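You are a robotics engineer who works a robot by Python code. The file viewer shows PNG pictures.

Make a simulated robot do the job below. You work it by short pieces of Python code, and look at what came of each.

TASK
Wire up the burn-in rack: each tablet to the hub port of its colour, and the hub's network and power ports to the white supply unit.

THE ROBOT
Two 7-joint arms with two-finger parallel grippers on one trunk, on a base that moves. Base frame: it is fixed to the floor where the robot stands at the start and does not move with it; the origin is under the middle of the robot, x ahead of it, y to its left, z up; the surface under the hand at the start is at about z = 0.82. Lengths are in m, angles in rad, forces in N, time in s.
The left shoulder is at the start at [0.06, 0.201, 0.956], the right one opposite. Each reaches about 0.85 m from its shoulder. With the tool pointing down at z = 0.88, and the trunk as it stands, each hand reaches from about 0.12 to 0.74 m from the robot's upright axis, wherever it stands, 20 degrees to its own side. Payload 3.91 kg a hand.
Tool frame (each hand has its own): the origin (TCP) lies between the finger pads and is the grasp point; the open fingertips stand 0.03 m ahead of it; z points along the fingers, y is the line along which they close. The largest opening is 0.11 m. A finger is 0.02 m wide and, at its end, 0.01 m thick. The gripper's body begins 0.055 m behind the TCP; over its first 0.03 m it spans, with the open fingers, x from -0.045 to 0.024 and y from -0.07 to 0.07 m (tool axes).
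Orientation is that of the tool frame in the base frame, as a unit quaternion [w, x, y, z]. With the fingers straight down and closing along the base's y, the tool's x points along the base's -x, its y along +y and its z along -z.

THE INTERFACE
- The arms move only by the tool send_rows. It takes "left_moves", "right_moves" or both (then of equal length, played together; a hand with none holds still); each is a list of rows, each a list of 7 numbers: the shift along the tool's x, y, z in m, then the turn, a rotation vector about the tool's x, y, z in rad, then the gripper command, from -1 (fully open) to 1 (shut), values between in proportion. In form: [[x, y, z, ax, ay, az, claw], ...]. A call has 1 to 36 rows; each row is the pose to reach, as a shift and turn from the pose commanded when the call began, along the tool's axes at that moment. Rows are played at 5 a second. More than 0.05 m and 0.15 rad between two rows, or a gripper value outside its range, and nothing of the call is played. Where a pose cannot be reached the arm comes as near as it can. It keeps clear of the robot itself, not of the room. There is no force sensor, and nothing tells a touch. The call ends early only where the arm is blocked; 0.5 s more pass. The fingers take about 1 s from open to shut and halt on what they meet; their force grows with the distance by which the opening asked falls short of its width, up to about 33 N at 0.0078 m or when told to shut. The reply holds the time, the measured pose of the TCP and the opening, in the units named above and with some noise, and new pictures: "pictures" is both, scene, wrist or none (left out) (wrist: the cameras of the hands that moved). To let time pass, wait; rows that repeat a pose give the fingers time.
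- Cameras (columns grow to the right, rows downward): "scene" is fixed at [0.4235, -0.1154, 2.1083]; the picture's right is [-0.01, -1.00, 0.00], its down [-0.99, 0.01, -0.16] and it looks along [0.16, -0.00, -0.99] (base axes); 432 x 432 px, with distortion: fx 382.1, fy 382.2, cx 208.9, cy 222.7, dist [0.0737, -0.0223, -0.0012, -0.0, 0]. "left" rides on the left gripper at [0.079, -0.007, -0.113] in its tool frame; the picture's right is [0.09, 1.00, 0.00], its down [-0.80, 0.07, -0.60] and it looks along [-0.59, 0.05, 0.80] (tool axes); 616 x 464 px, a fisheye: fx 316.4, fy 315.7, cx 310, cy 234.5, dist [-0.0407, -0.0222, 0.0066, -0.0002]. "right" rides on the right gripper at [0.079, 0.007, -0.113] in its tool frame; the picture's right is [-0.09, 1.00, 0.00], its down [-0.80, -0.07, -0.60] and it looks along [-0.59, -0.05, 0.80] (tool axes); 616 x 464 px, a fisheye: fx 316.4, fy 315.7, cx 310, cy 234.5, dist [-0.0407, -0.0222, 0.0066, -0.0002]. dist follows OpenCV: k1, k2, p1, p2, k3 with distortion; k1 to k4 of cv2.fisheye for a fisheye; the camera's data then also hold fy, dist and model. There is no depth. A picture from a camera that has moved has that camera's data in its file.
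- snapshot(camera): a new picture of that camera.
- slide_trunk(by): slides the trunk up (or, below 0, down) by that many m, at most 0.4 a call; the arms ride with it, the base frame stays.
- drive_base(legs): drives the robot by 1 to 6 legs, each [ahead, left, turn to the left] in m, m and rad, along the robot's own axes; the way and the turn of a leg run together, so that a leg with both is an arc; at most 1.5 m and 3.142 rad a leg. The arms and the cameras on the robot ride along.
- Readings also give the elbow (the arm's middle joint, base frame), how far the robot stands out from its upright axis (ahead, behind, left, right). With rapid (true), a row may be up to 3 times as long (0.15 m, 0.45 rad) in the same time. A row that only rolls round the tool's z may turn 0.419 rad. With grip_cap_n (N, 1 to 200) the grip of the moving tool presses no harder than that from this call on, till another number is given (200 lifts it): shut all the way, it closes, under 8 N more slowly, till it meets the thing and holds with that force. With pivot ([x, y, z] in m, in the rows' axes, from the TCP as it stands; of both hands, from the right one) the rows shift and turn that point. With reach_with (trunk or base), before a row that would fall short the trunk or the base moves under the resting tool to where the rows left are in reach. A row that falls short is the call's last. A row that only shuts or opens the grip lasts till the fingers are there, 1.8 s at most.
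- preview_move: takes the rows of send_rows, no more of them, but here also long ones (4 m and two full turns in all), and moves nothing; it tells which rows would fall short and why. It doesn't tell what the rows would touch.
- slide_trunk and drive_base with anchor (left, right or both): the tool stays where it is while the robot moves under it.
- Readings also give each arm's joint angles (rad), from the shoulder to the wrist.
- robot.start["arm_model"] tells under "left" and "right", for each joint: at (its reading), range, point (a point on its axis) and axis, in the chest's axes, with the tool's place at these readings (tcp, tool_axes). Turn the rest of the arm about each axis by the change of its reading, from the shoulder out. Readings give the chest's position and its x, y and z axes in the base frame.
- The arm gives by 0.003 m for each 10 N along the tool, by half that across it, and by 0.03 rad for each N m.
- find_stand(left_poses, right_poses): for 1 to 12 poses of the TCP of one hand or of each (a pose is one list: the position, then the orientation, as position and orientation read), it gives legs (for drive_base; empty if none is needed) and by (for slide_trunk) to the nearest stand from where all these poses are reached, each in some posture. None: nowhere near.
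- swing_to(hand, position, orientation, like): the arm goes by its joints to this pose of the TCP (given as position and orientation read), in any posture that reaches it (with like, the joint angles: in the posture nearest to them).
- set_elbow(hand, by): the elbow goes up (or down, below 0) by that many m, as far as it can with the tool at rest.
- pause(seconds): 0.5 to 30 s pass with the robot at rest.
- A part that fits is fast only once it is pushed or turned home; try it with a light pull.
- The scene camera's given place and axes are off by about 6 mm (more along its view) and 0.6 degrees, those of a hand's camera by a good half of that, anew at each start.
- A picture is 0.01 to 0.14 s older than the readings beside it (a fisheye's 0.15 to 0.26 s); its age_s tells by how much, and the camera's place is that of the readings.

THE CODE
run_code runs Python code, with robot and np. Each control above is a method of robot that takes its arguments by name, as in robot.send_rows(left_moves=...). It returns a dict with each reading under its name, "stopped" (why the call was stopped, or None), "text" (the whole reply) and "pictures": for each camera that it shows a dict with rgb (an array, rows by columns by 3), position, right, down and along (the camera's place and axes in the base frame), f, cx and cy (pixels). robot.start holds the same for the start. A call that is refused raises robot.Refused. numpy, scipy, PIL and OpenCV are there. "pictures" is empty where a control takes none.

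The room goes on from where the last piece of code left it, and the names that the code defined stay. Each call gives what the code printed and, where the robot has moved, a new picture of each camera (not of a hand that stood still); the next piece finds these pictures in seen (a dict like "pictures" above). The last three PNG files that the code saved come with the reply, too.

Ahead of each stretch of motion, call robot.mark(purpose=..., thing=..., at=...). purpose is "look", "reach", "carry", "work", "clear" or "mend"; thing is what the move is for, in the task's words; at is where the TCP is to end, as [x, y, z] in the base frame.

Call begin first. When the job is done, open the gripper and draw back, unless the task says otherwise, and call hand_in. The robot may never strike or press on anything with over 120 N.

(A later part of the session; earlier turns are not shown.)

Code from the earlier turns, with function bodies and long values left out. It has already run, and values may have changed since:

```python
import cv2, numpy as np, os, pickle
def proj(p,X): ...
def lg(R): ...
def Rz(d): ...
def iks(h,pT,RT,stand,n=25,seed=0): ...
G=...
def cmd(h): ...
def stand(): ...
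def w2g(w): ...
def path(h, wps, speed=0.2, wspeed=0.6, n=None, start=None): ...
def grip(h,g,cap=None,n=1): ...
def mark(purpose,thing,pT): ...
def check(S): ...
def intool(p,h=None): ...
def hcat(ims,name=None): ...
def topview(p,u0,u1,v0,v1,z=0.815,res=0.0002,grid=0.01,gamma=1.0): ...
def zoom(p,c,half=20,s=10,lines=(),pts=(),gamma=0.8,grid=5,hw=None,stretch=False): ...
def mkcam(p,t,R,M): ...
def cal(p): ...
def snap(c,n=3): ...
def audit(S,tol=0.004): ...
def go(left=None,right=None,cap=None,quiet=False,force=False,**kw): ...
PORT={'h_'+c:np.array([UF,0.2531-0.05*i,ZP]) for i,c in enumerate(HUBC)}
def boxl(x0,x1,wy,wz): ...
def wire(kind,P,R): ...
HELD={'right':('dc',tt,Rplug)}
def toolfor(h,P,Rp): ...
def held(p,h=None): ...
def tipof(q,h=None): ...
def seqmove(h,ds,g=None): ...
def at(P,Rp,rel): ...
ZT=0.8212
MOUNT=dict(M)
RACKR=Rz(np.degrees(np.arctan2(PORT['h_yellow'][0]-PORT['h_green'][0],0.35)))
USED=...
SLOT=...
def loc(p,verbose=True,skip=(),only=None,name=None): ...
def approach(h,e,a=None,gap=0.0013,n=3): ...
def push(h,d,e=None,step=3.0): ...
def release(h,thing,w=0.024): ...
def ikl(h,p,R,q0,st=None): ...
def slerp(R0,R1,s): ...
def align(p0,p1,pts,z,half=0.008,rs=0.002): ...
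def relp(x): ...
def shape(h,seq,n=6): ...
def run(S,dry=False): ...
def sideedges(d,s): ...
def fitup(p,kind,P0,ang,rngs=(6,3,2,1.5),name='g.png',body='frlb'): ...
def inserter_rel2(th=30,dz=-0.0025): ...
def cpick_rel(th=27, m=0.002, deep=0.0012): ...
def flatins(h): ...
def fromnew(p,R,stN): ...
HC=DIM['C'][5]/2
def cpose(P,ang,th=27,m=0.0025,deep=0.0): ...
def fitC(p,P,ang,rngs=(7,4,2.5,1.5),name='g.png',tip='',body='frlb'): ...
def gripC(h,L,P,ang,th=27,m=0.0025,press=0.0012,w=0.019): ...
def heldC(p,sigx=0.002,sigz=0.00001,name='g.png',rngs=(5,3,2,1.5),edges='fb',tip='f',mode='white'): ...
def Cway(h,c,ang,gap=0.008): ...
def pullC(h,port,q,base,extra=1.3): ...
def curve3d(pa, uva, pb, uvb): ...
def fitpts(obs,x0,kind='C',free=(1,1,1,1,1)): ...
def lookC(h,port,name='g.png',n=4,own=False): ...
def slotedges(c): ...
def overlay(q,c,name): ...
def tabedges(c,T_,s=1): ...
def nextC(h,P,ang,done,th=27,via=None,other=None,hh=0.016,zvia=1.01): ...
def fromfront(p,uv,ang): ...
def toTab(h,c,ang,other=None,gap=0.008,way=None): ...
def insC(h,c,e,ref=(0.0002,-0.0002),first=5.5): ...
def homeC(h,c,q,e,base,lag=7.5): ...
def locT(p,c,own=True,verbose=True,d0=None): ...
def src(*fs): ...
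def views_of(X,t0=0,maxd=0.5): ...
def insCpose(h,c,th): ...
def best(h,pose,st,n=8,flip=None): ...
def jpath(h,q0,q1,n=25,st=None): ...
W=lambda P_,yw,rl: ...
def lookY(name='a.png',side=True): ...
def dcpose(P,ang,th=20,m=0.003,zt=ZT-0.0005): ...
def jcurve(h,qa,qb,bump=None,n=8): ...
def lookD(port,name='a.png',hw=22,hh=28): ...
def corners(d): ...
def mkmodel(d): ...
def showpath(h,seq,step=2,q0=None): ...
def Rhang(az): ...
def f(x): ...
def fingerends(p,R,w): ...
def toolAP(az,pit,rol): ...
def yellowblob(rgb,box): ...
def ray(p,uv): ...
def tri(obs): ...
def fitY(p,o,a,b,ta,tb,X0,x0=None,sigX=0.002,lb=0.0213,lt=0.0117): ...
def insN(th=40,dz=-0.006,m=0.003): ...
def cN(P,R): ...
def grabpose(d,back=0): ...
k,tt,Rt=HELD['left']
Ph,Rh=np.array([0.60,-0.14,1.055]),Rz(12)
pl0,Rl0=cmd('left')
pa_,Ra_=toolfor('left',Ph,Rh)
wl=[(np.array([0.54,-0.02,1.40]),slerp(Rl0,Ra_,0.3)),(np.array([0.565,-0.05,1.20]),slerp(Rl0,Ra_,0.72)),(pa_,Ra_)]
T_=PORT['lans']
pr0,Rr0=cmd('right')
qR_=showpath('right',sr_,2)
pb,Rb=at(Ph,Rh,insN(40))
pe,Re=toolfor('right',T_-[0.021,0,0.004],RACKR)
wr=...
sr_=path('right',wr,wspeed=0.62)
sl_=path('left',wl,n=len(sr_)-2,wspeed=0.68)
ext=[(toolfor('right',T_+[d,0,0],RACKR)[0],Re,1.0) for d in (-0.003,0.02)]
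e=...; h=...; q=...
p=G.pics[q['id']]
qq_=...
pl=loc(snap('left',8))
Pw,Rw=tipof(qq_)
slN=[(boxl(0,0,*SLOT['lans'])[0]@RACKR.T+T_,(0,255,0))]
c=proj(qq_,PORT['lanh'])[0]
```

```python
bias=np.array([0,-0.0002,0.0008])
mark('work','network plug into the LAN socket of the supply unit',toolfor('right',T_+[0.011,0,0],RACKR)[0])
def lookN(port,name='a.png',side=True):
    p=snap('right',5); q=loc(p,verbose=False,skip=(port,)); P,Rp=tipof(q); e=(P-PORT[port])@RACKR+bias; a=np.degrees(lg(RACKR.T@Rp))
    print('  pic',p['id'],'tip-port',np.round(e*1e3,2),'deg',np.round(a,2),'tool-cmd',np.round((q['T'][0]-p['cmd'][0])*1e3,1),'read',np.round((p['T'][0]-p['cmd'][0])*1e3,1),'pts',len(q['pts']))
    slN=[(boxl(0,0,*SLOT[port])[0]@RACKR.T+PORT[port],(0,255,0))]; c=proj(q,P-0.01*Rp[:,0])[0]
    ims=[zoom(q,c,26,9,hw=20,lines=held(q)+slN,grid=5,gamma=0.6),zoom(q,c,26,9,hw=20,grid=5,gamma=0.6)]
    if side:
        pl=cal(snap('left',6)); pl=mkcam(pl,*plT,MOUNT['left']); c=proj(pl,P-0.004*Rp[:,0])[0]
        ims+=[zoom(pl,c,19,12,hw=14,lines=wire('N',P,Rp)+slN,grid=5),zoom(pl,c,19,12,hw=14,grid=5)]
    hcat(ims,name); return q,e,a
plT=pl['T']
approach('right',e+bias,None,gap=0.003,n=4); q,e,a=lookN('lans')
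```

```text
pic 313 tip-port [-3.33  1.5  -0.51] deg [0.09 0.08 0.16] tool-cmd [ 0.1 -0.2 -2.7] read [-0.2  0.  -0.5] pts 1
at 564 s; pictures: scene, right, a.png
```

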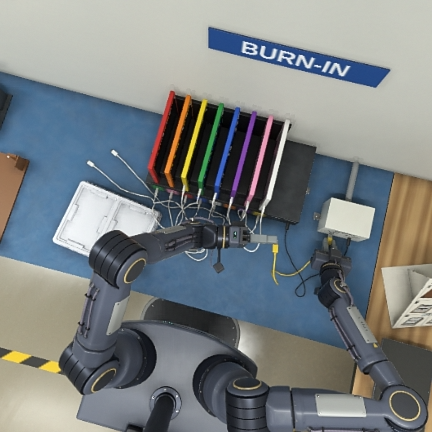

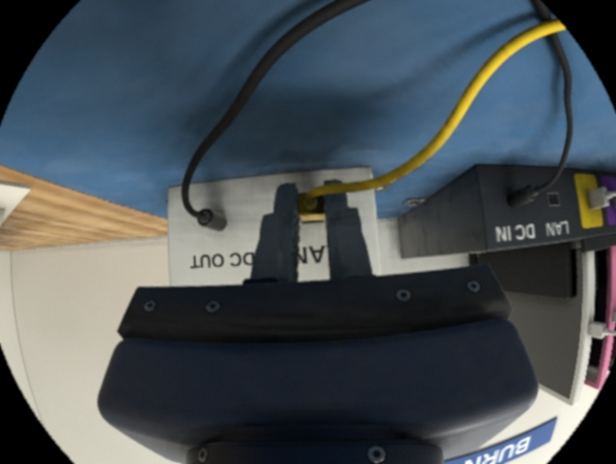

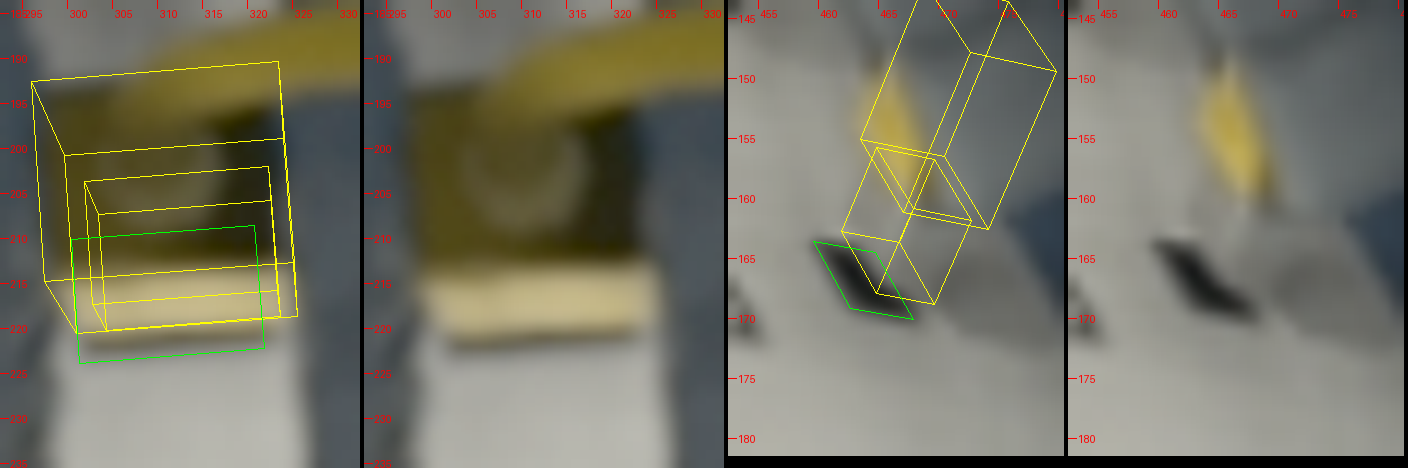

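```python
base=((q['T'][0]-cmd(h)[0])@RACKR)[0]*1e3
push('right',3.3+7.5,np.array([0,0.0009,-0.0004]),step=2.5); q,e,a=lookN('lans')
```

```text
pic 315 tip-port [5.4  0.93 1.28] deg [0.02 0.29 0.12] tool-cmd [-2.   0.1 -1.1] read [-0.5 -0.8 -0.1] pts 1
at 566 s; pictures: scene, right, a.png
```

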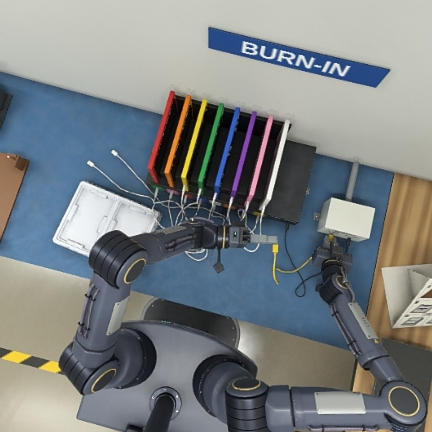

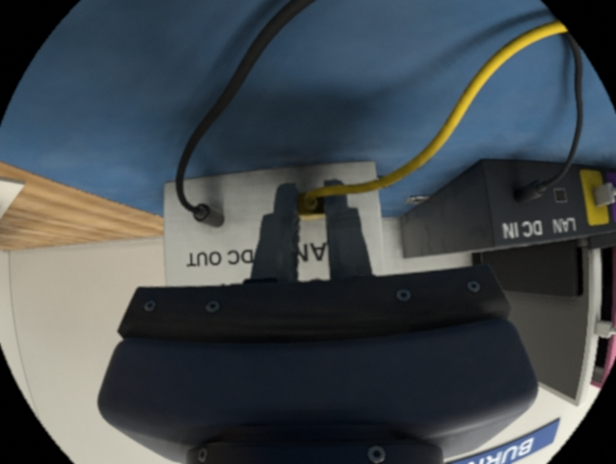

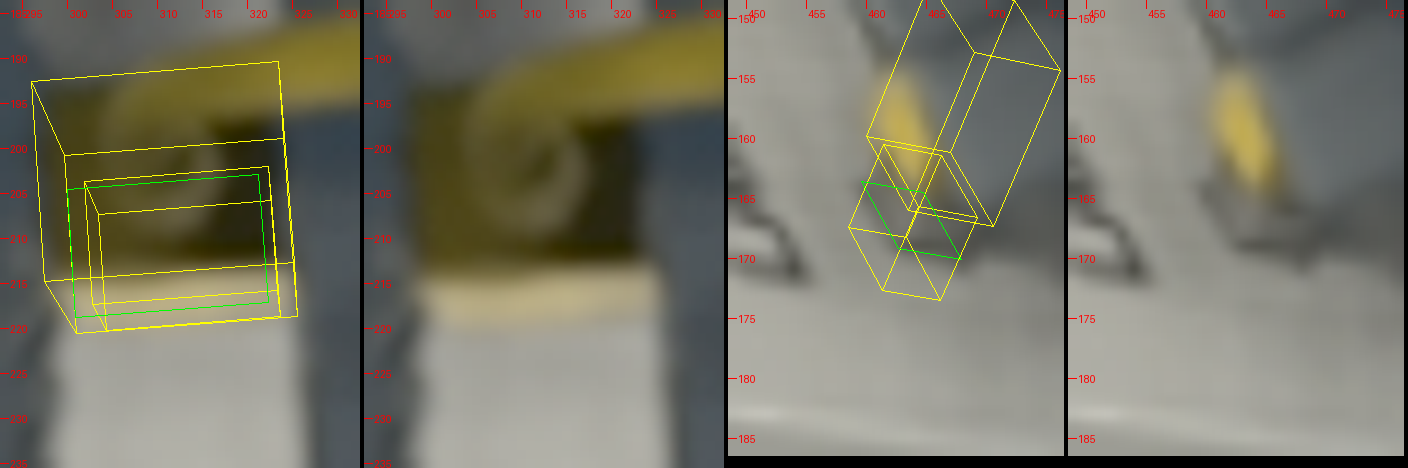

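```python
push('right',11.3,step=2.5); q,e,a=lookN('lans')
```

```text
pic 317 tip-port [12.88 -0.63  1.77] deg [-0.04  0.46  0.23] tool-cmd [-5.7 -1.5 -0.5] read [-2.8 -0.8 -0.3] pts 1
at 567 s; pictures: scene, right, a.png
```

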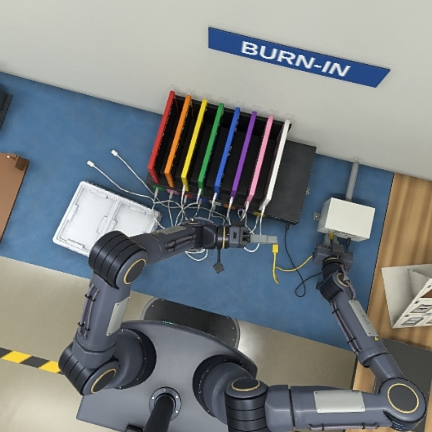

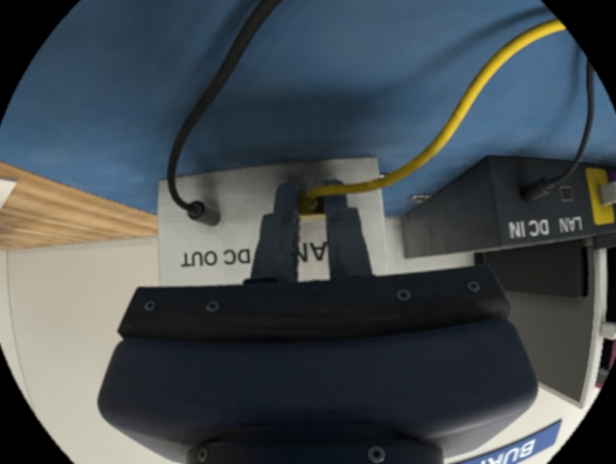

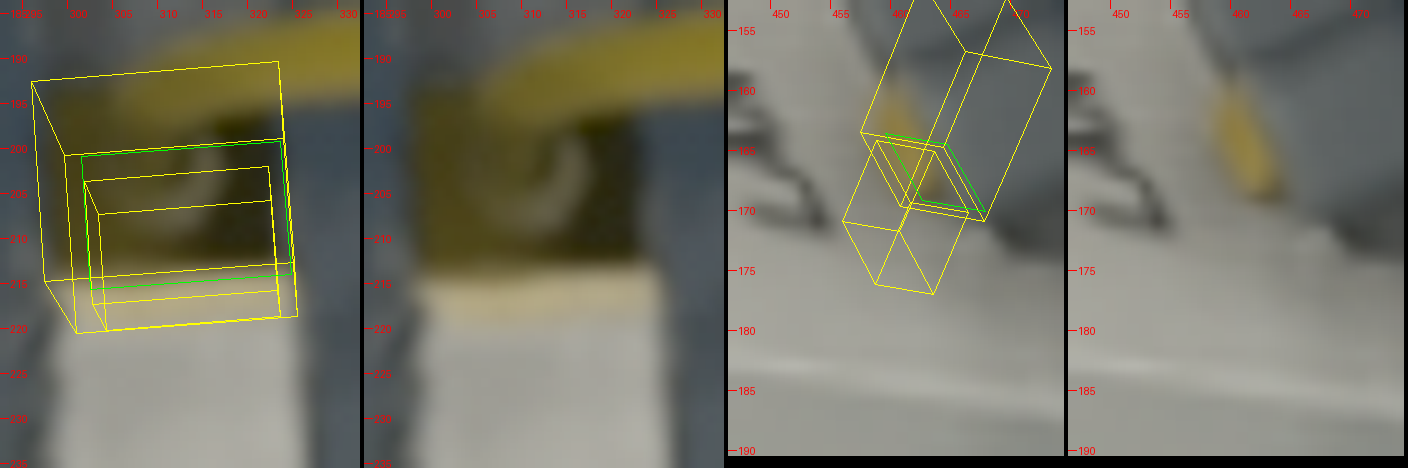

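```python
push('right',3.2,step=1.7); q,e,a=lookN('lans')
```

```text
pic 319 tip-port [12.35 -1.67  2.06] deg [-0.03  0.58  0.19] tool-cmd [-9.4 -2.5 -0.1] read [-8.8 -1.5 -0.6] pts 1
at 568 s; pictures: scene, a.png
```

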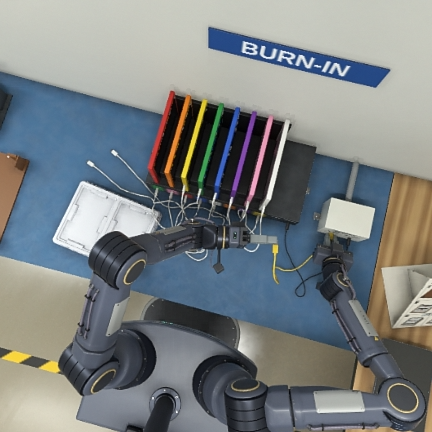

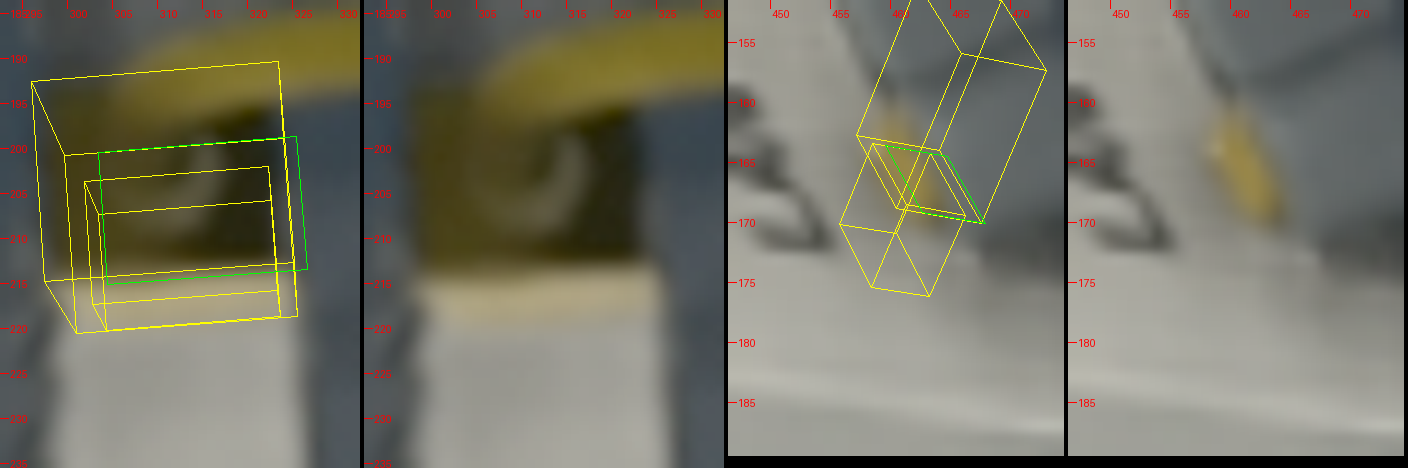

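```python
lag=((q['T'][0]-cmd('right')[0])@RACKR)[0]*1e3-base
seqmove('right',[RACKR@[x,0,0] for x in np.linspace(0,lag-2.0,4)[1:]]); q,e,a=lookN('lans')
pl=snap('left',6); qi=intool(pl)
zoom(qi,proj(qi,HELD['left'][1]-0.014*HELD['left'][2][:,0])[0],48,7,hw=36,lines=wire(*HELD['left']),grid=10).save('b.png')
S=snap('scene',6); topview(S,0.78,0.38,0.05,-0.52,z=ZT+0.02,res=0.0005,grid=0.05,gamma=0.9).save('c.png')
```

```text
pic 321 tip-port [12.3  -1.41  1.46] deg [-0.13 -0.01  0.  ] tool-cmd [ 1.9 -2.1 -1.1] read [ 1.2 -0.8 -0.4] pts 1
at 569 s; pictures: scene, a.png, b.png, c.png
```

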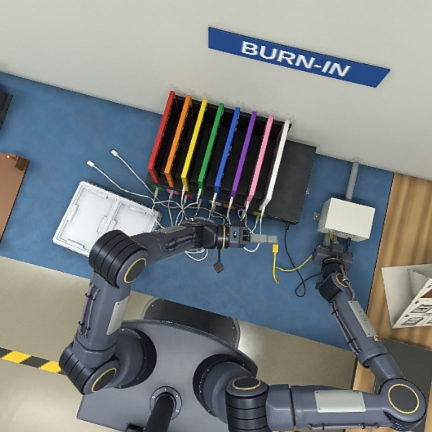

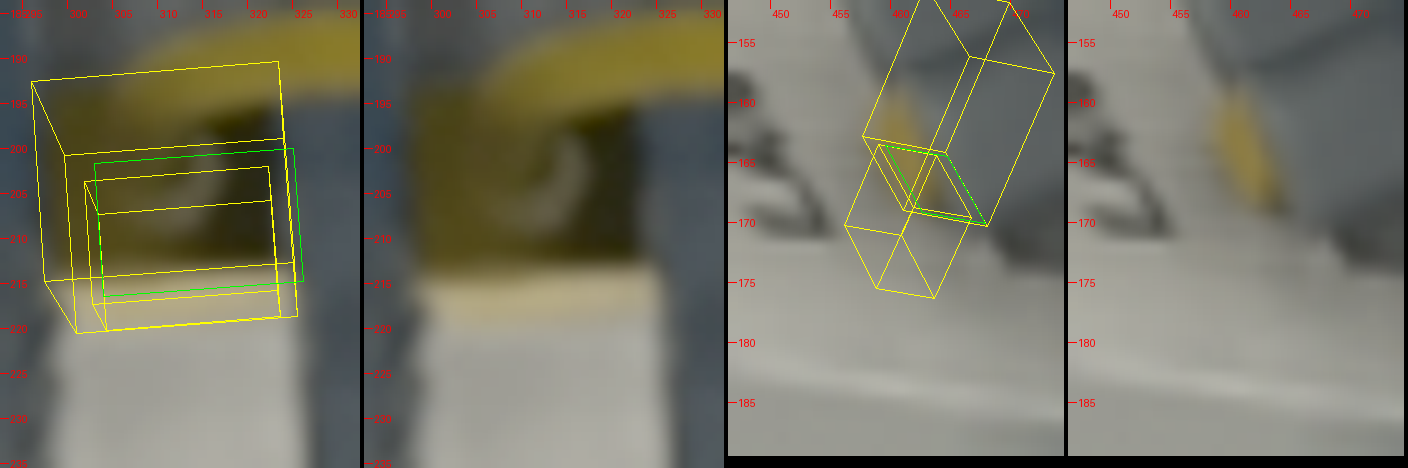

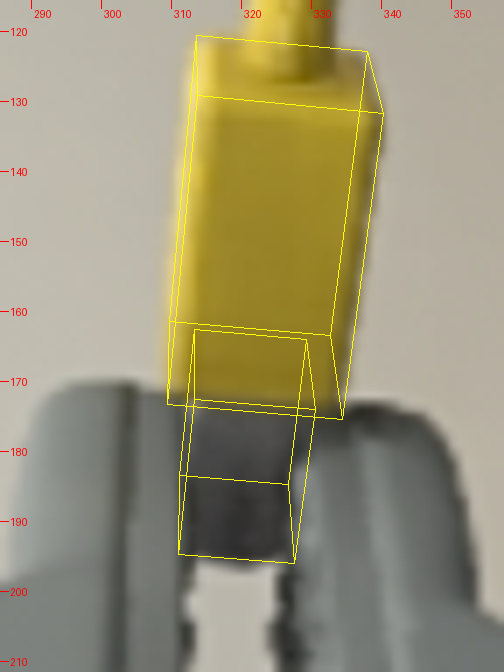

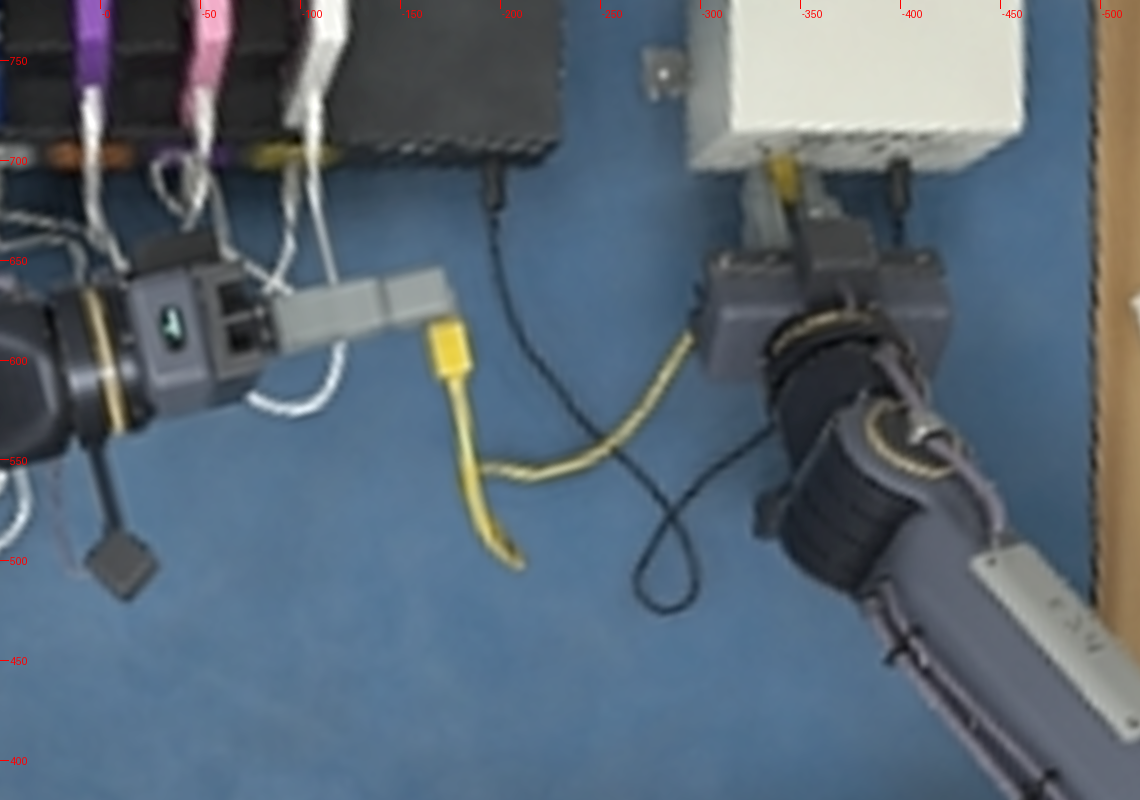

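```python
USED.add('lans'); THN=40
pl=loc(pl); Pw,Rw=tipof(cal(G.pics[pl['id']])); print(Pw,tipof(pl)[0])
pb,Rb=at(Pw,Rw,insN(THN)); p0,R0=cmd('right')
wr=[(p0-0.045*R0[:,2],R0),(np.array([0.585,-0.32,1.0]),slerp(R0,Rb,0.5)),(pb-0.07*Rb[:,2]+[0,-0.035,0.0],slerp(R0,Rb,0.9)),(pb-0.032*Rb[:,2],Rb,w2g(0.026))]
sr_=path('right',wr); qq=showpath('right',sr_,2)
pe,Re=at(PORT['lanh'],RACKR,insN(THN))
ext=path('right',[(pb,Rb),(pb+[0,-0.02,-0.1],slerp(Rb,Re,0.5)),(pe-[0.03,0,0],Re),(pe+[0.02,0,0],Re)],start=(*wr[-1][:2],wr[-1][2])); showpath('right',ext,2,qq)
print(check({'right':sr_+ext}),audit({'right':sr_}))
```

```text
loc 323 left tool-cmd [0.1  0.15 0.13] [ 0.21 -0.19 -0.05] {} edges 2 med 0.21
[ 0.6001 -0.1399  1.0551] [ 0.6001 -0.1399  1.0551]
[ 0.659 -0.339  0.874] [ 1.21  1.06  0.92  1.87 -2.56  0.47  1.36] 0.0 0.3 [ 0.28 -0.48  1.18]
[ 0.616 -0.337  0.929] [ 1.29  0.82  0.96  2.03 -2.43  0.39  1.36] 0.0001 0.43 [ 0.24 -0.47  1.25]
[ 0.584 -0.319  1.002] [ 1.19  0.39  0.8   2.12 -2.09  0.08  1.27] 0.0001 0.53 [ 0.22 -0.38  1.37]
[ 0.546 -0.277  1.07 ] [ 0.74  0.    0.38  2.23 -2.63 -0.17  2.03] 0.0002 0.24 [ 0.18 -0.28  1.43]
[ 0.518 -0.214  1.121] [ 0.86 -0.25  0.67  2.28 -2.83 -0.34  2.44] 0.0001 0.03 [ 0.12 -0.22  1.44]
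[ 0.532 -0.162  1.106] [ 1.27 -0.26  1.24  2.29 -2.83 -0.26  2.58] 0.0001 0.03 [ 0.15 -0.2   1.45]
[ 0.539 -0.153  1.096] [ 1.46 -0.25  1.46  2.28 -2.83 -0.21  2.61] 0.0002 0.03 [ 0.17 -0.2   1.45]
Traceback (most recent call last):
  File "code299", line 7, in <module>
    ext=path('right',[(pb,Rb),(pb+[0,-0.02,-0.1],slerp(Rb,Re,0.5)),(pe-[0.03,0,0],Re),(pe+[0.02,0,0],Re)],start=(*wr[-1][:2],wr[-1][2])); showpath('right',ext,2,qq)
ValueError: too many values to unpack (expected 2)
at 569 s; pictures: none, as the robot has not moved
```

```python
for nm,pp in (('take',(pb,Rb)),('lanh',(pe,Re))):
    sol=iks('right',*pp,stand(),n=40); sol=sorted(sol,key=lambda x:(x[1][5]>0,x[1][2]))
    print(nm)
    for x in sol[::max(1,len(sol)//14)]: print(round(x[0],2),np.round(x[1],2),np.round(x[2],2))
print(G.r['right_joint angles'])
```

```text
take
0.39 [-1.15  1.48 -2.    2.26 -1.35 -1.42  1.66] [0.32 0.11 1.25]
0.39 [-0.63  0.13 -0.56  2.26  2.21 -0.16 -2.49] [ 0.21 -0.25  1.44]
0.19 [-2.06 -1.04 -1.37  2.26 -1.75  1.31  1.02] [ 0.31 -0.46  1.19]
0.03 [-2.19 -1.44 -1.17  2.26 -1.92  1.75  0.9 ] [ 0.37 -0.43  1.06]
0.39 [-1.06  0.2  -1.04  2.26 -0.17  0.1  -0.08] [ 0.21 -0.22  1.44]
0.39 [-1.    0.18 -0.97  2.26 -0.4   0.11  0.14] [ 0.21 -0.23  1.44]
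0.39 [-0.94  0.17 -0.9   2.26 -0.56  0.12  0.3 ] [ 0.21 -0.23  1.44]
0.39 [-0.92  0.17 -0.87  2.26 -0.61  0.12  0.35] [ 0.21 -0.24  1.44]
0.39 [-0.73  0.14 -0.66  2.26 -0.85  0.15  0.57] [ 0.21 -0.25  1.44]
0.39 [-0.63  0.13 -0.55  2.26 -0.94  0.16  0.66] [ 0.21 -0.25  1.44]
0.39 [-0.59  0.13 -0.51  2.26 -0.95  0.17  0.67] [ 0.21 -0.26  1.44]
0.39 [-0.46  0.12 -0.37  2.26 -1.02  0.19  0.73] [ 0.21 -0.26  1.43]
0.39 [-0.27  0.11 -0.18  2.26 -1.09  0.21  0.79] [ 0.21 -0.27  1.43]
0.39 [-0.14  0.11 -0.04  2.26 -1.12  0.22  0.82] [ 0.21 -0.27  1.43]
0.39 [ 0.3   0.12  0.43  2.26 -1.23  0.27  0.91] [ 0.22 -0.29  1.42]
0.39 [ 0.75  0.17  0.93  2.26 -1.34  0.36  0.99] [ 0.22 -0.32  1.41]
0.39 [ 0.88  0.21  1.08  2.26 -1.39  0.41  1.02] [ 0.22 -0.33  1.4 ]
0.26 [ 0.95  1.43  1.97  2.26 -1.92  1.75  0.9 ] [ 0.37 -0.43  1.06]
lanh
0.04 [-0.91  2.02 -1.59  1.96 -0.7  -1.13  1.94] [0.36 0.11 1.06]
0.7 [-0.74  1.35 -1.06  1.96 -0.66 -0.64  1.19] [0.42 0.02 1.26]
0.7 [-0.68  1.26 -0.96  1.96 -0.58 -0.57  1.01] [ 0.43 -0.01  1.28]
0.7 [-0.68  1.26 -0.96  1.96 -0.58 -0.57  1.01] [ 0.43 -0.01  1.28]
0.7 [-0.58  1.14 -0.8   1.96 -0.43 -0.48  0.72] [ 0.43 -0.06  1.3 ]
0.7 [-0.56  1.13 -0.78  1.96 -0.41 -0.48  0.69] [ 0.44 -0.06  1.31]
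0.7 [-0.53  1.1  -0.74  1.96 -0.36 -0.46  0.61] [ 0.44 -0.07  1.31]
0.7 [-0.51  1.09 -0.71  1.96 -0.32 -0.45  0.54] [ 0.44 -0.08  1.31]
0.7 [-0.48  1.06 -0.67  1.96 -0.27 -0.44  0.46] [ 0.44 -0.09  1.32]
0.7 [-0.3   0.97 -0.43  1.96  0.05 -0.42 -0.02] [ 0.44 -0.15  1.32]
0.7 [-0.28  0.96 -0.41  1.96  0.07 -0.42 -0.06] [ 0.44 -0.16  1.32]
0.7 [-0.26  0.95 -0.38  1.96  0.11 -0.42 -0.11] [ 0.44 -0.17  1.32]
0.7 [ 0.28  0.93  0.28  1.96  0.64 -0.61 -1.02] [ 0.44 -0.3   1.28]
0.7 [ 0.31  0.94  0.31  1.96  0.65 -0.63 -1.05] [ 0.44 -0.31  1.27]
0.7 [ 0.38  0.96  0.4   1.96  0.68 -0.67 -1.14] [ 0.43 -0.33  1.26]
0.7 [ 0.44  0.98  0.48  1.96  0.7  -0.71 -1.21] [ 0.43 -0.34  1.25]
0.22 [-0.62  1.19 -0.87  1.96  2.64  0.52 -2.29] [ 0.43 -0.04  1.3 ]
0.19 [-0.6   1.17 -0.84  1.96  2.67  0.5  -2.34] [ 0.43 -0.04  1.3 ]
0.03 [-0.12  0.92 -0.21  1.96 -2.83  0.45  2.73] [ 0.44 -0.21  1.32]
0.16 [ 0.    0.91 -0.06  1.96 -2.71  0.49  2.52] [ 0.44 -0.24  1.31]
0.16 [ 0.01  0.91 -0.06  1.96 -2.7   0.49  2.52] [ 0.44 -0.24  1.31]
0.24 [ 0.1   0.9   0.05  1.96 -2.62  0.52  2.37] [ 0.44 -0.26  1.3 ]
0.43 [ 0.47  0.99  0.51  1.96 -2.43  0.73  1.89] [ 0.43 -0.35  1.24]
0.44 [ 0.52  1.02  0.58  1.96 -2.42  0.76  1.83] [ 0.43 -0.36  1.23]
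0.46 [ 0.62  1.09  0.71  1.96 -2.4   0.84  1.71] [ 0.42 -0.38  1.2 ]
0.32 [ 0.98  1.69  1.34  1.96 -2.55  1.33  1.04] [ 0.36 -0.41  0.98]
[1.18, 1.079, 0.906, 1.82, -2.552, 0.466, 1.349]
at 569 s; pictures: none, as the robot has not moved
```

```python
qq=np.array(G.r['right_joint angles']); w1=(p0-0.045*R0[:,2],R0); qa=ikl('right',*w1,qq)[0]
ppre=pb-0.032*Rb[:,2]; qb=ikl('right',ppre,Rb,np.array([0.88,0.21,1.08,2.26,-1.39,0.41,1.02]))[0]; print(np.round(qa,2),np.round(qb,2))
cur=jcurve('right',qa,qb,[0.15,-0.32,0.0,0.04,0.1,0.12,0],n=6)
for s in cur: print(np.round(s[0]+0.03*s[1][:,2],3),np.round(s[0]+s[1]@MOUNT['right'][0],3),np.round(s[1][:,2],2))
wr=[w1]+cur[:-1]+[(ppre,Rb,w2g(0.026))]
sr_=path('right',wr); qq=showpath('right',sr_,2)
def lin(poses,g=1.0,n=4):
    out=[]
    for a_,b_ in zip(poses[:-1],poses[1:]):
        out+=[(a_[0]+(b_[0]-a_[0])*s,slerp(a_[1],b_[1],s),g) for s in np.linspace(0,1,n+1)[1:]]
    return out
ext=lin([(ppre,Rb),(pb,Rb),(pb+[0.02,-0.04,-0.1],Rz(-12)@Re),(pe-[0.03,0,0],Re),(pe+[0.02,0,0],Re)]); showpath('right',ext,2,qq)
print(check({'right':sr_+ext}),audit({'right':sr_}))
```

```text
[ 1.27  0.98  0.96  1.96 -2.54  0.47  1.38] [ 1.05 -0.02  1.17  2.28 -0.79  0.28  0.5 ]
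[ 0.621 -0.397  0.953] [ 0.461 -0.365  0.999] [ 0.67 -0.2  -0.71]
[ 0.589 -0.399  1.008] [ 0.435 -0.353  1.062] [ 0.61 -0.3  -0.74]
[ 0.568 -0.367  1.04 ] [ 0.417 -0.32   1.101] [ 0.57 -0.31 -0.76]
[ 0.559 -0.312  1.055] [ 0.407 -0.276  1.12 ] [ 0.57 -0.24 -0.78]
[ 0.559 -0.238  1.063] [ 0.403 -0.228  1.129] [ 0.6  -0.09 -0.79]
[ 0.558 -0.149  1.073] [ 0.401 -0.176  1.131] [ 0.63  0.14 -0.76]
[ 0.659 -0.339  0.874] [ 1.21  1.06  0.92  1.87 -2.56  0.47  1.36] 0.0 0.3 [ 0.28 -0.48  1.17]
[ 0.622 -0.353  0.922] [ 1.28  0.85  0.96  2.01 -2.46  0.5   1.38] 0.0 0.4 [ 0.25 -0.47  1.24]
[ 0.596 -0.391  0.985] [ 1.25  0.53  0.9   2.05 -2.17  0.46  1.29] 0.0002 0.6 [ 0.23 -0.42  1.33]
[ 0.559 -0.378  1.049] [ 1.2   0.2   0.88  2.13 -1.69  0.43  1.01] 0.0001 0.52 [ 0.2  -0.34  1.4 ]
[ 0.542 -0.308  1.078] [ 1.14  0.02  0.98  2.21 -1.29  0.44  0.79] 0.0002 0.44 [ 0.18 -0.29  1.43]
[ 0.541 -0.231  1.087] [ 1.07 -0.03  1.05  2.25 -1.02  0.38  0.65] 0.0001 0.4 [ 0.17 -0.27  1.43]
[ 0.539 -0.164  1.095] [ 0.98 -0.03  1.08  2.28 -0.81  0.29  0.51] 0.0002 0.37 [ 0.17 -0.27  1.43]
[ 0.539 -0.153  1.096] [ 0.97 -0.02  1.09  2.28 -0.8   0.28  0.51] 0.0002 0.37 [ 0.17 -0.27  1.43]
[ 0.544 -0.152  1.09 ] [ 0.95  0.04  1.09  2.28 -1.    0.31  0.69] 0.0002 0.37 [ 0.18 -0.29  1.43]
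[ 0.554 -0.15   1.078] [ 0.85  0.15  1.03  2.27 -1.27  0.36  0.92] 0.0001 0.39 [ 0.21 -0.31  1.41]
[ 0.564 -0.159  1.047] [ 0.72  0.28  0.9   2.28 -1.69  0.48  1.37] 0.0001 0.37 [ 0.25 -0.33  1.4 ]
[ 0.574 -0.179  0.997] [ 0.66  0.51  0.83  2.29 -2.02  0.74  1.77] 0.0 0.36 [ 0.31 -0.36  1.36]
[ 0.592 -0.179  0.945] [ 0.62  0.73  0.75  2.24 -2.22  0.88  1.9 ] 0.0 0.42 [ 0.36 -0.37  1.3 ]
[ 0.618 -0.16   0.892] [ 0.6   0.94  0.67  2.13 -2.4   0.87  1.88] 0.0 0.46 [ 0.4  -0.38  1.25]
[ 0.643 -0.15   0.865] [ 0.58  1.03  0.63  2.02 -2.45  0.82  1.83] 0.0001 0.41 [ 0.42 -0.37  1.22]
[ 0.668 -0.15   0.865] [ 0.54  1.04  0.62  1.93 -2.4   0.77  1.77] 0.0001 0.46 [ 0.43 -0.36  1.22]
[ 0.68  -0.15   0.865] [ 0.53  1.05  0.61  1.88 -2.37  0.75  1.74] 0.0001 0.49 [ 0.43 -0.36  1.22]
(True, '30 rows: every row is in reach') (True, " right {'finger-supply': (np.float64(12.9), 0)} hands 27.6 mm at 13")
at 569 s; pictures: scene
```

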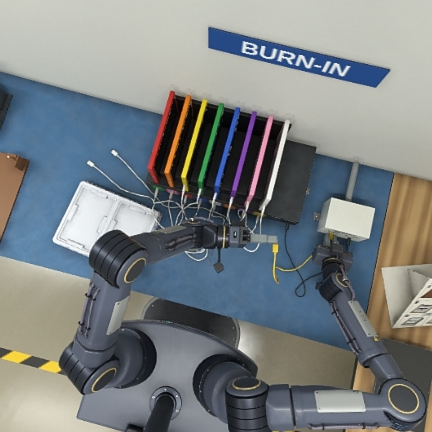

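```python
pp2=pb-0.062*Rb[:,2]+[0,-0.012,0]; qb=ikl('right',pp2,Rb,np.array([0.97,-0.1,1.09,2.28,-0.6,0.28,0.4]))[0]; print(np.round(qb,2))
cur=jcurve('right',qa,qb,[0.05,-0.2,0.05,0.04,0.1,0.1,0],n=5)
for s in cur: print(np.round(s[0]+0.03*s[1][:,2],3),np.round(s[1][:,2],2))
wr=[w1]+cur+[(ppre,Rb,w2g(0.026))]
sr_=path('right',wr); ok=check({'right':sr_+ext}); print(ok,audit({'right':sr_}))
if ok[0]:
    release('right','network plug in the supply unit',0.024)
    mark('reach','other network plug, from the left hand',pb)
    run({'right':path('right',wr)})
    qp=snap('left',5); qi=snap('right',5); Pw,Rw=tipof(qp)
    hcat([zoom(qp,proj(qp,Pw-0.02*Rw[:,0])[0],55,5,hw=70,lines=held(qp),grid=20),zoom(qi,proj(qi,Pw-0.02*Rw[:,0])[0],34,8,hw=30,lines=wire('N',Pw,Rw),grid=10)],'a.png')
```

```text
[ 0.64 -0.18  0.68  2.29 -0.21  0.32 -0.08]
[ 0.624 -0.345  0.943] [ 0.63 -0.11 -0.77]
[ 0.586 -0.319  0.994] [ 0.54 -0.16 -0.83]
[ 0.555 -0.274  1.031] [ 0.5  -0.12 -0.86]
[ 0.539 -0.218  1.062] [ 0.54 -0.01 -0.84]
[ 0.539 -0.165  1.096] [ 0.63  0.14 -0.76]
(True, '28 rows: every row is in reach') (True, " right {'finger-supply': (np.float64(13.5), 0)} hands 27.6 mm at 11")
  right {'finger-supply': (np.float64(13.4), 0)} hands 27.6 mm at 11
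right t=573.3 p [ 0.5377 -0.152   1.0969] err mm [-1.4  0.9  0.6] deg [-0.12 -0.19 -0.01] w 0.0308 elb [ 0.17 -0.26  1.44] q [ 1.12 -0.04  1.23  2.29 -0.74  0.26  0.45]
at 573 s; pictures: scene, right, a.png
```

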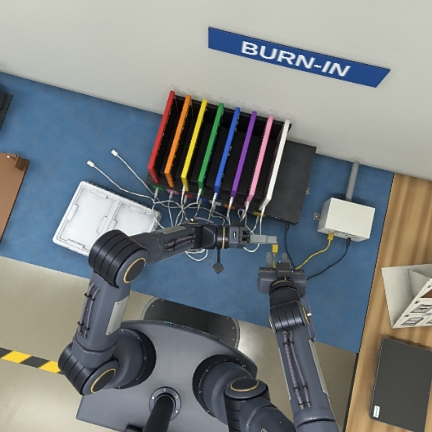

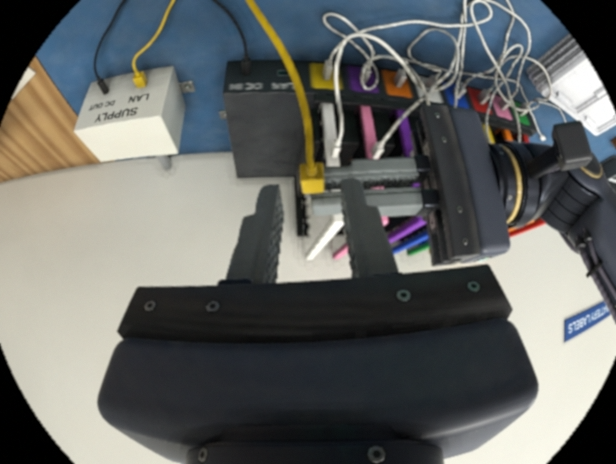

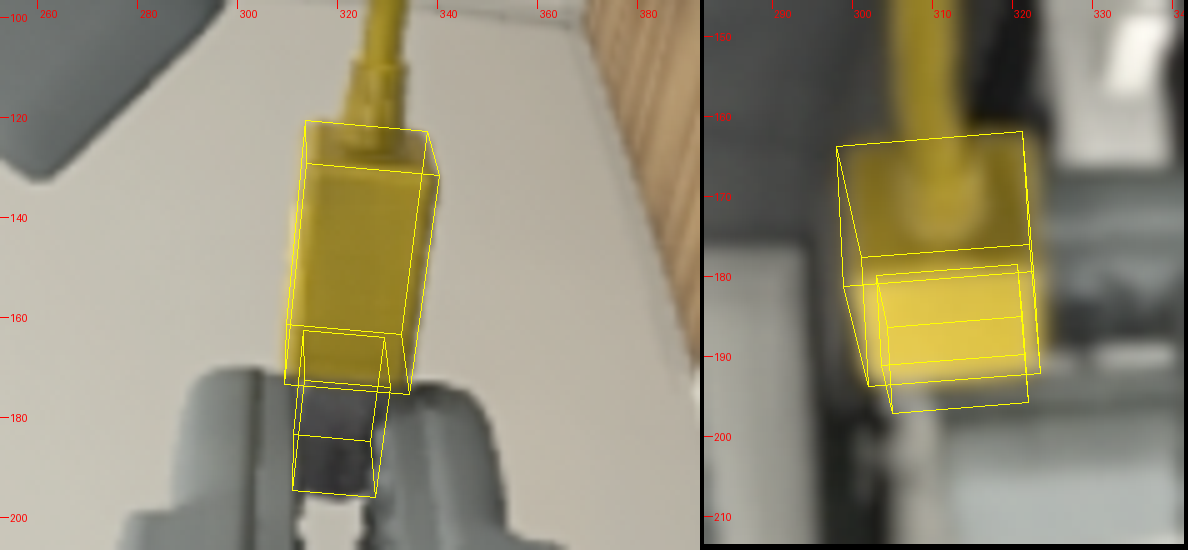

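```python
Pw2=Pw+Rw@[0,0.0006,-0.0002]
pb,Rb=at(Pw2,Rw,insN(THN)); pb=pb-0.6*(qi['T'][0]-qi['cmd'][0])
go(right=[(pb-0.014*Rb[:,2],Rb),(pb,Rb,w2g(0.024))],speed=0.06,quiet=True)
grip('right',1.0)
qp=snap('left',5); qi=snap('right',5); Pw,Rw=tipof(qp); t_,R_=qi['T']; print(qi['w'])
pr,Rr=insN(THN); nom=(-Rr.T@pr,Rr.T); print(np.round((R_.T@(Pw-t_)-nom[0])@nom[1]*1e3,2))
HELD['right']=('N',*nom); qq_=intool(qi)
hcat([zoom(qp,proj(qp,Pw-0.02*Rw[:,0])[0],55,5,hw=70,lines=held(qp),grid=20),zoom(qq_,(311,208),26,11,hw=24,grid=5,lines=wire(*HELD['right']))],'a.png')
S=snap('scene',8); topview(S,0.88,0.60,0.58,0.22,z=ZT+0.004,res=0.0004,grid=0.02,gamma=0.9).save('b.png')
```

```text
right t=576.8 p [ 0.5587 -0.1482  1.0697] err mm [-0.  -0.4 -1.3] deg [-0.42  0.22 -0.09] w 0.0130 elb [ 0.22 -0.34  1.4 ] q [ 0.91  0.24  1.13  2.26 -1.4   0.45  1.02]
0.013
[ 0.1  -0.1   1.91]
at 577 s; pictures: scene, right, a.png, b.png
```

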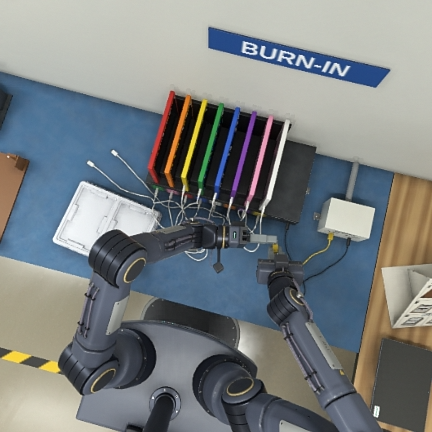

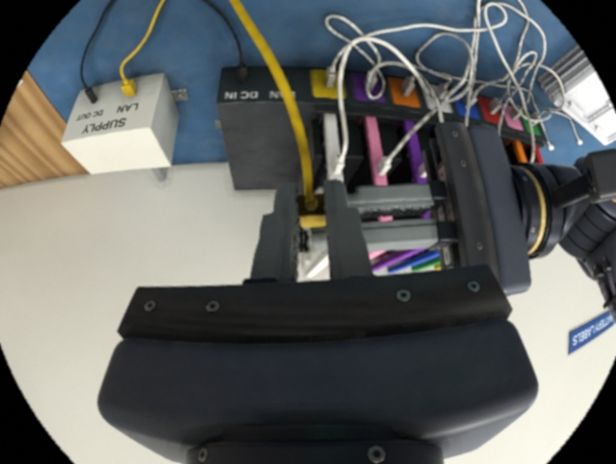

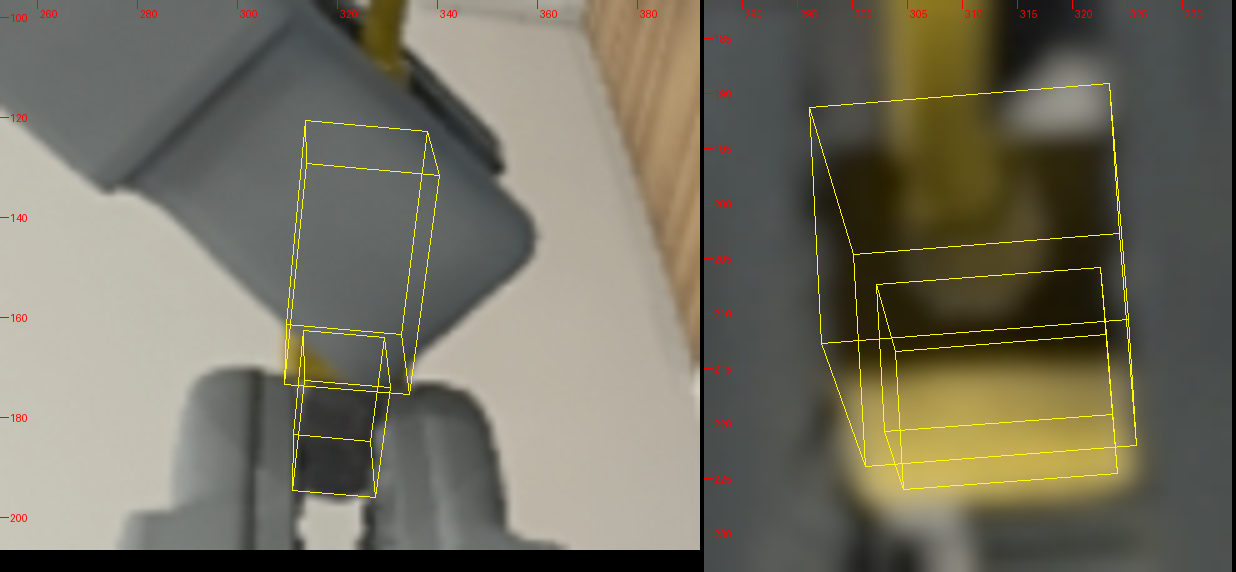

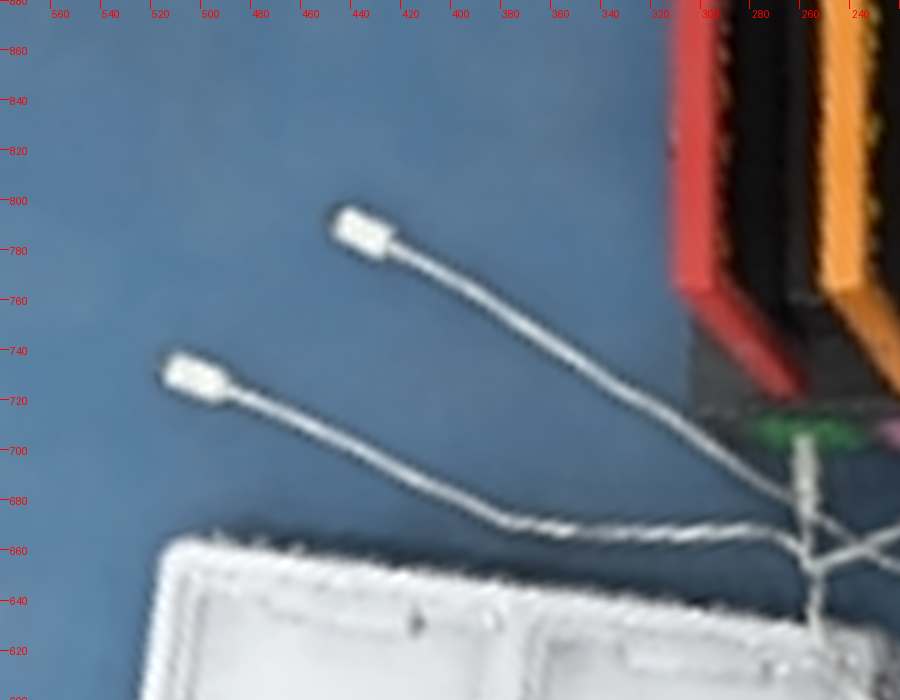

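```python
k,tt,Rt=HELD['right']; HELD['right']=(k,tt+Rt@[0,0,0.0019],Rt)
P=np.array([0.7945,0.453,ZT+HC]); ang=63; pg,Rg=cpose(P,ang,27)
sol=[x for x in iks('left',pg+[0,0,0.1],Rg,stand(),n=30) if x[1][5]>0]
for x in sorted(sol,key=lambda x:x[1][2])[::2]: print(round(x[0],2),np.round(x[1],2),np.round(x[2],2))
pi_,Ri_=insCpose('left','orange',27)
sol=[x for x in iks('left',pi_,Ri_,stand(),n=30) if x[1][5]>0]; print()
for x in sorted(sol,key=lambda x:x[1][2])[::2]: print(round(x[0],2),np.round(x[1],2),np.round(x[2],2))
print(audit({'left':[(pg,Rg,w2g(0.022))]}), G.r['left_joint angles'])
```

```text
0.83 [-0.26  1.23 -1.07  0.99  0.34  0.83  0.79] [0.48 0.2  1.25]
0.96 [-0.13  1.09 -0.67  0.99 -0.19  0.81  1.06] [0.47 0.26 1.28]
0.96 [-0.05  1.05 -0.46  0.99 -0.43  0.84  1.18] [0.47 0.28 1.28]
0.96 [ 0.    1.03 -0.34  0.99 -0.57  0.87  1.24] [0.46 0.3  1.28]
0.96 [ 0.08  1.01 -0.16  0.99 -0.75  0.91  1.32] [0.46 0.32 1.28]
0.96 [ 0.14  1.   -0.05  0.99 -0.85  0.95  1.36] [0.46 0.34 1.27]
0.96 [ 0.17  1.    0.03  0.99 -0.93  0.97  1.38] [0.46 0.35 1.27]
0.96 [ 0.26  1.01  0.22  0.99 -1.1   1.04  1.43] [0.45 0.37 1.26]
0.83 [ 0.4   1.06  0.55  0.99 -1.37  1.18  1.49] [0.45 0.4  1.23]
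0.66 [ 0.53  1.17  0.92  0.99 -1.68  1.35  1.49] [0.44 0.43 1.19]

0.12 [-2.14 -1.24 -2.3   1.52  0.67  0.82 -0.79] [0.35 0.53 1.13]
0.09 [-2.03 -1.37 -2.09  1.52  0.33  0.73 -0.56] [0.32 0.54 1.08]
0.03 [-2.   -1.44 -2.    1.52  0.17  0.71 -0.45] [0.32 0.54 1.05]
0.03 [-2.   -1.44 -2.    1.52  0.17  0.71 -0.45] [0.32 0.54 1.05]
0.45 [ 0.22  1.07 -0.4   1.52  1.65  1.56 -1.12] [0.46 0.36 1.25]
0.53 [ 0.31  1.04 -0.27  1.52  1.57  1.47 -1.12] [0.45 0.38 1.25]
0.62 [ 0.4   1.03 -0.13  1.52  1.48  1.38 -1.12] [0.44 0.41 1.24]
0.68 [ 0.47  1.02 -0.03  1.52  1.42  1.33 -1.11] [0.43 0.42 1.24]
0.76 [ 0.55  1.03  0.09  1.52  1.35  1.25 -1.1 ] [0.42 0.44 1.23]
0.96 [ 0.81  1.1   0.5   1.52  1.04  1.01 -0.99] [0.38 0.5  1.19]
0.81 [ 1.02  1.25  0.86  1.52  0.64  0.81 -0.77] [0.34 0.53 1.12]
0.52 [ 1.18  1.54  1.26  1.52 -0.07  0.71 -0.27] [0.31 0.54 1.02]
(True, " left {'finger-table': (np.float64(0.0), 0), 'body-hub': (np.float64(14.3), 0), 'body-tablets': (np.float64(7.5), 0)}") [-0.407, 0.998, -0.117, 1.78, -1.143, -1.136, 1.895]
at 577 s; pictures: none, as the robot has not moved
```

```python
for th in (18,21,24,27):
    print(th,audit({'left':[(*cpose(P,ang,th),w2g(0.022))]})[1],'|',audit({'left':[(*insCpose('left','orange',th),w2g(0.012))]})[1])
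```

```text
18  left {'finger-table': (np.float64(0.0), 0)} |  left {'finger-tablets': (np.float64(1.4), 0)}
21  left {'finger-table': (np.float64(0.0), 0), 'body-tablets': (np.float64(18.0), 0)} |  left {'finger-tablets': (np.float64(1.4), 0)}
24  left {'finger-table': (np.float64(-0.0), 0), 'body-tablets': (np.float64(12.5), 0)} |  left {'finger-tablets': (np.float64(1.4), 0)}
27  left {'finger-table': (np.float64(0.0), 0), 'body-hub': (np.float64(14.3), 0), 'body-tablets': (np.float64(7.5), 0)} |  left {'finger-tablets': (np.float64(1.4), 0)}
at 577 s; pictures: none, as the robot has not moved
```

```python
THO=21; pg,Rg=cpose(P,ang,THO)
p0,R0=cmd('left'); qq=np.array(G.r['left_joint angles'])
w1=(p0-0.03*R0[:,2]-0.004*R0[:,0],R0,w2g(0.03)); w2=(p0-0.10*R0[:,2]+[0,0,0.015],R0)
qa=ikl('left',w2[0],R0,qq)[0]; qb=ikl('left',pg+[-0.01,0.01,0.12],Rg,np.array([0.05,0.85,-0.25,1.1,-0.6,0.9,1.25]))[0]; print(np.round(qa,2),np.round(qb,2))
cur=jcurve('left',qa,qb,[0.12,-0.42,0,0.55,0,0,0],n=8)
for s in cur: print(np.round(s[0]+0.03*s[1][:,2],3),np.round(s[0]+s[1]@MOUNT['left'][0],3),np.round(s[1][:,2],2))
wl=[w1,w2]+cur+[(pg+[0,0,0.016],Rg,w2g(0.022))]
sl_=path('left',wl,wspeed=0.68)
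T_=PORT['lanh']; pr0,Rr0=cmd('right'); pe,Re=toolfor('right',T_-[0.016,0,0.002],RACKR)
wr=[(pr0+[-0.004,-0.03,-0.04],Rz(-6)@Rr0),(np.array([0.585,-0.185,0.95]),Rz(-8)@Re),(pe+[-0.022,-0.008,0.02],Rz(-2)@Re),(pe,Re)]
sr_=[(pr0,Rr0,1.0)]*3+path('right',wr,speed=0.13); print(len(sl_),len(sr_)); run({'left':sl_,'right':sr_},dry=True)
```

```text
[-0.27  0.84 -0.21  1.96 -1.32 -1.27  1.91] [ 0.1   0.97 -0.2   0.94 -0.56  0.99  1.13]
[0.619 0.033 1.05 ] [0.487 0.115 1.083] [ 0.47 -0.86 -0.21]
[0.645 0.117 1.022] [0.501 0.156 1.076] [ 0.64 -0.65 -0.41]
[0.662 0.204 0.995] [0.52  0.2   1.066] [ 0.71 -0.4  -0.58]
[0.675 0.288 0.974] [0.546 0.245 1.057] [ 0.67 -0.16 -0.72]
[0.688 0.361 0.961] [0.58  0.288 1.052] [ 0.57  0.06 -0.82]
[0.707 0.418 0.956] [0.623 0.323 1.051] [ 0.43  0.21 -0.88]
[0.737 0.448 0.952] [0.675 0.341 1.051] [ 0.29  0.3  -0.91]
[0.776 0.446 0.945] [0.73  0.335 1.049] [ 0.16  0.32 -0.93]
23 15
23 rows: every row is in reach  left {'finger-tablets': (np.float64(15.6), 12), 'body-tablets': (np.float64(18.0), 22), 'finger-table': (np.float64(16.0), 22)} right {'finger-table': (np.float64(10.6), 14)} hands 9.9 mm at 0
at 577 s; pictures: scene
```

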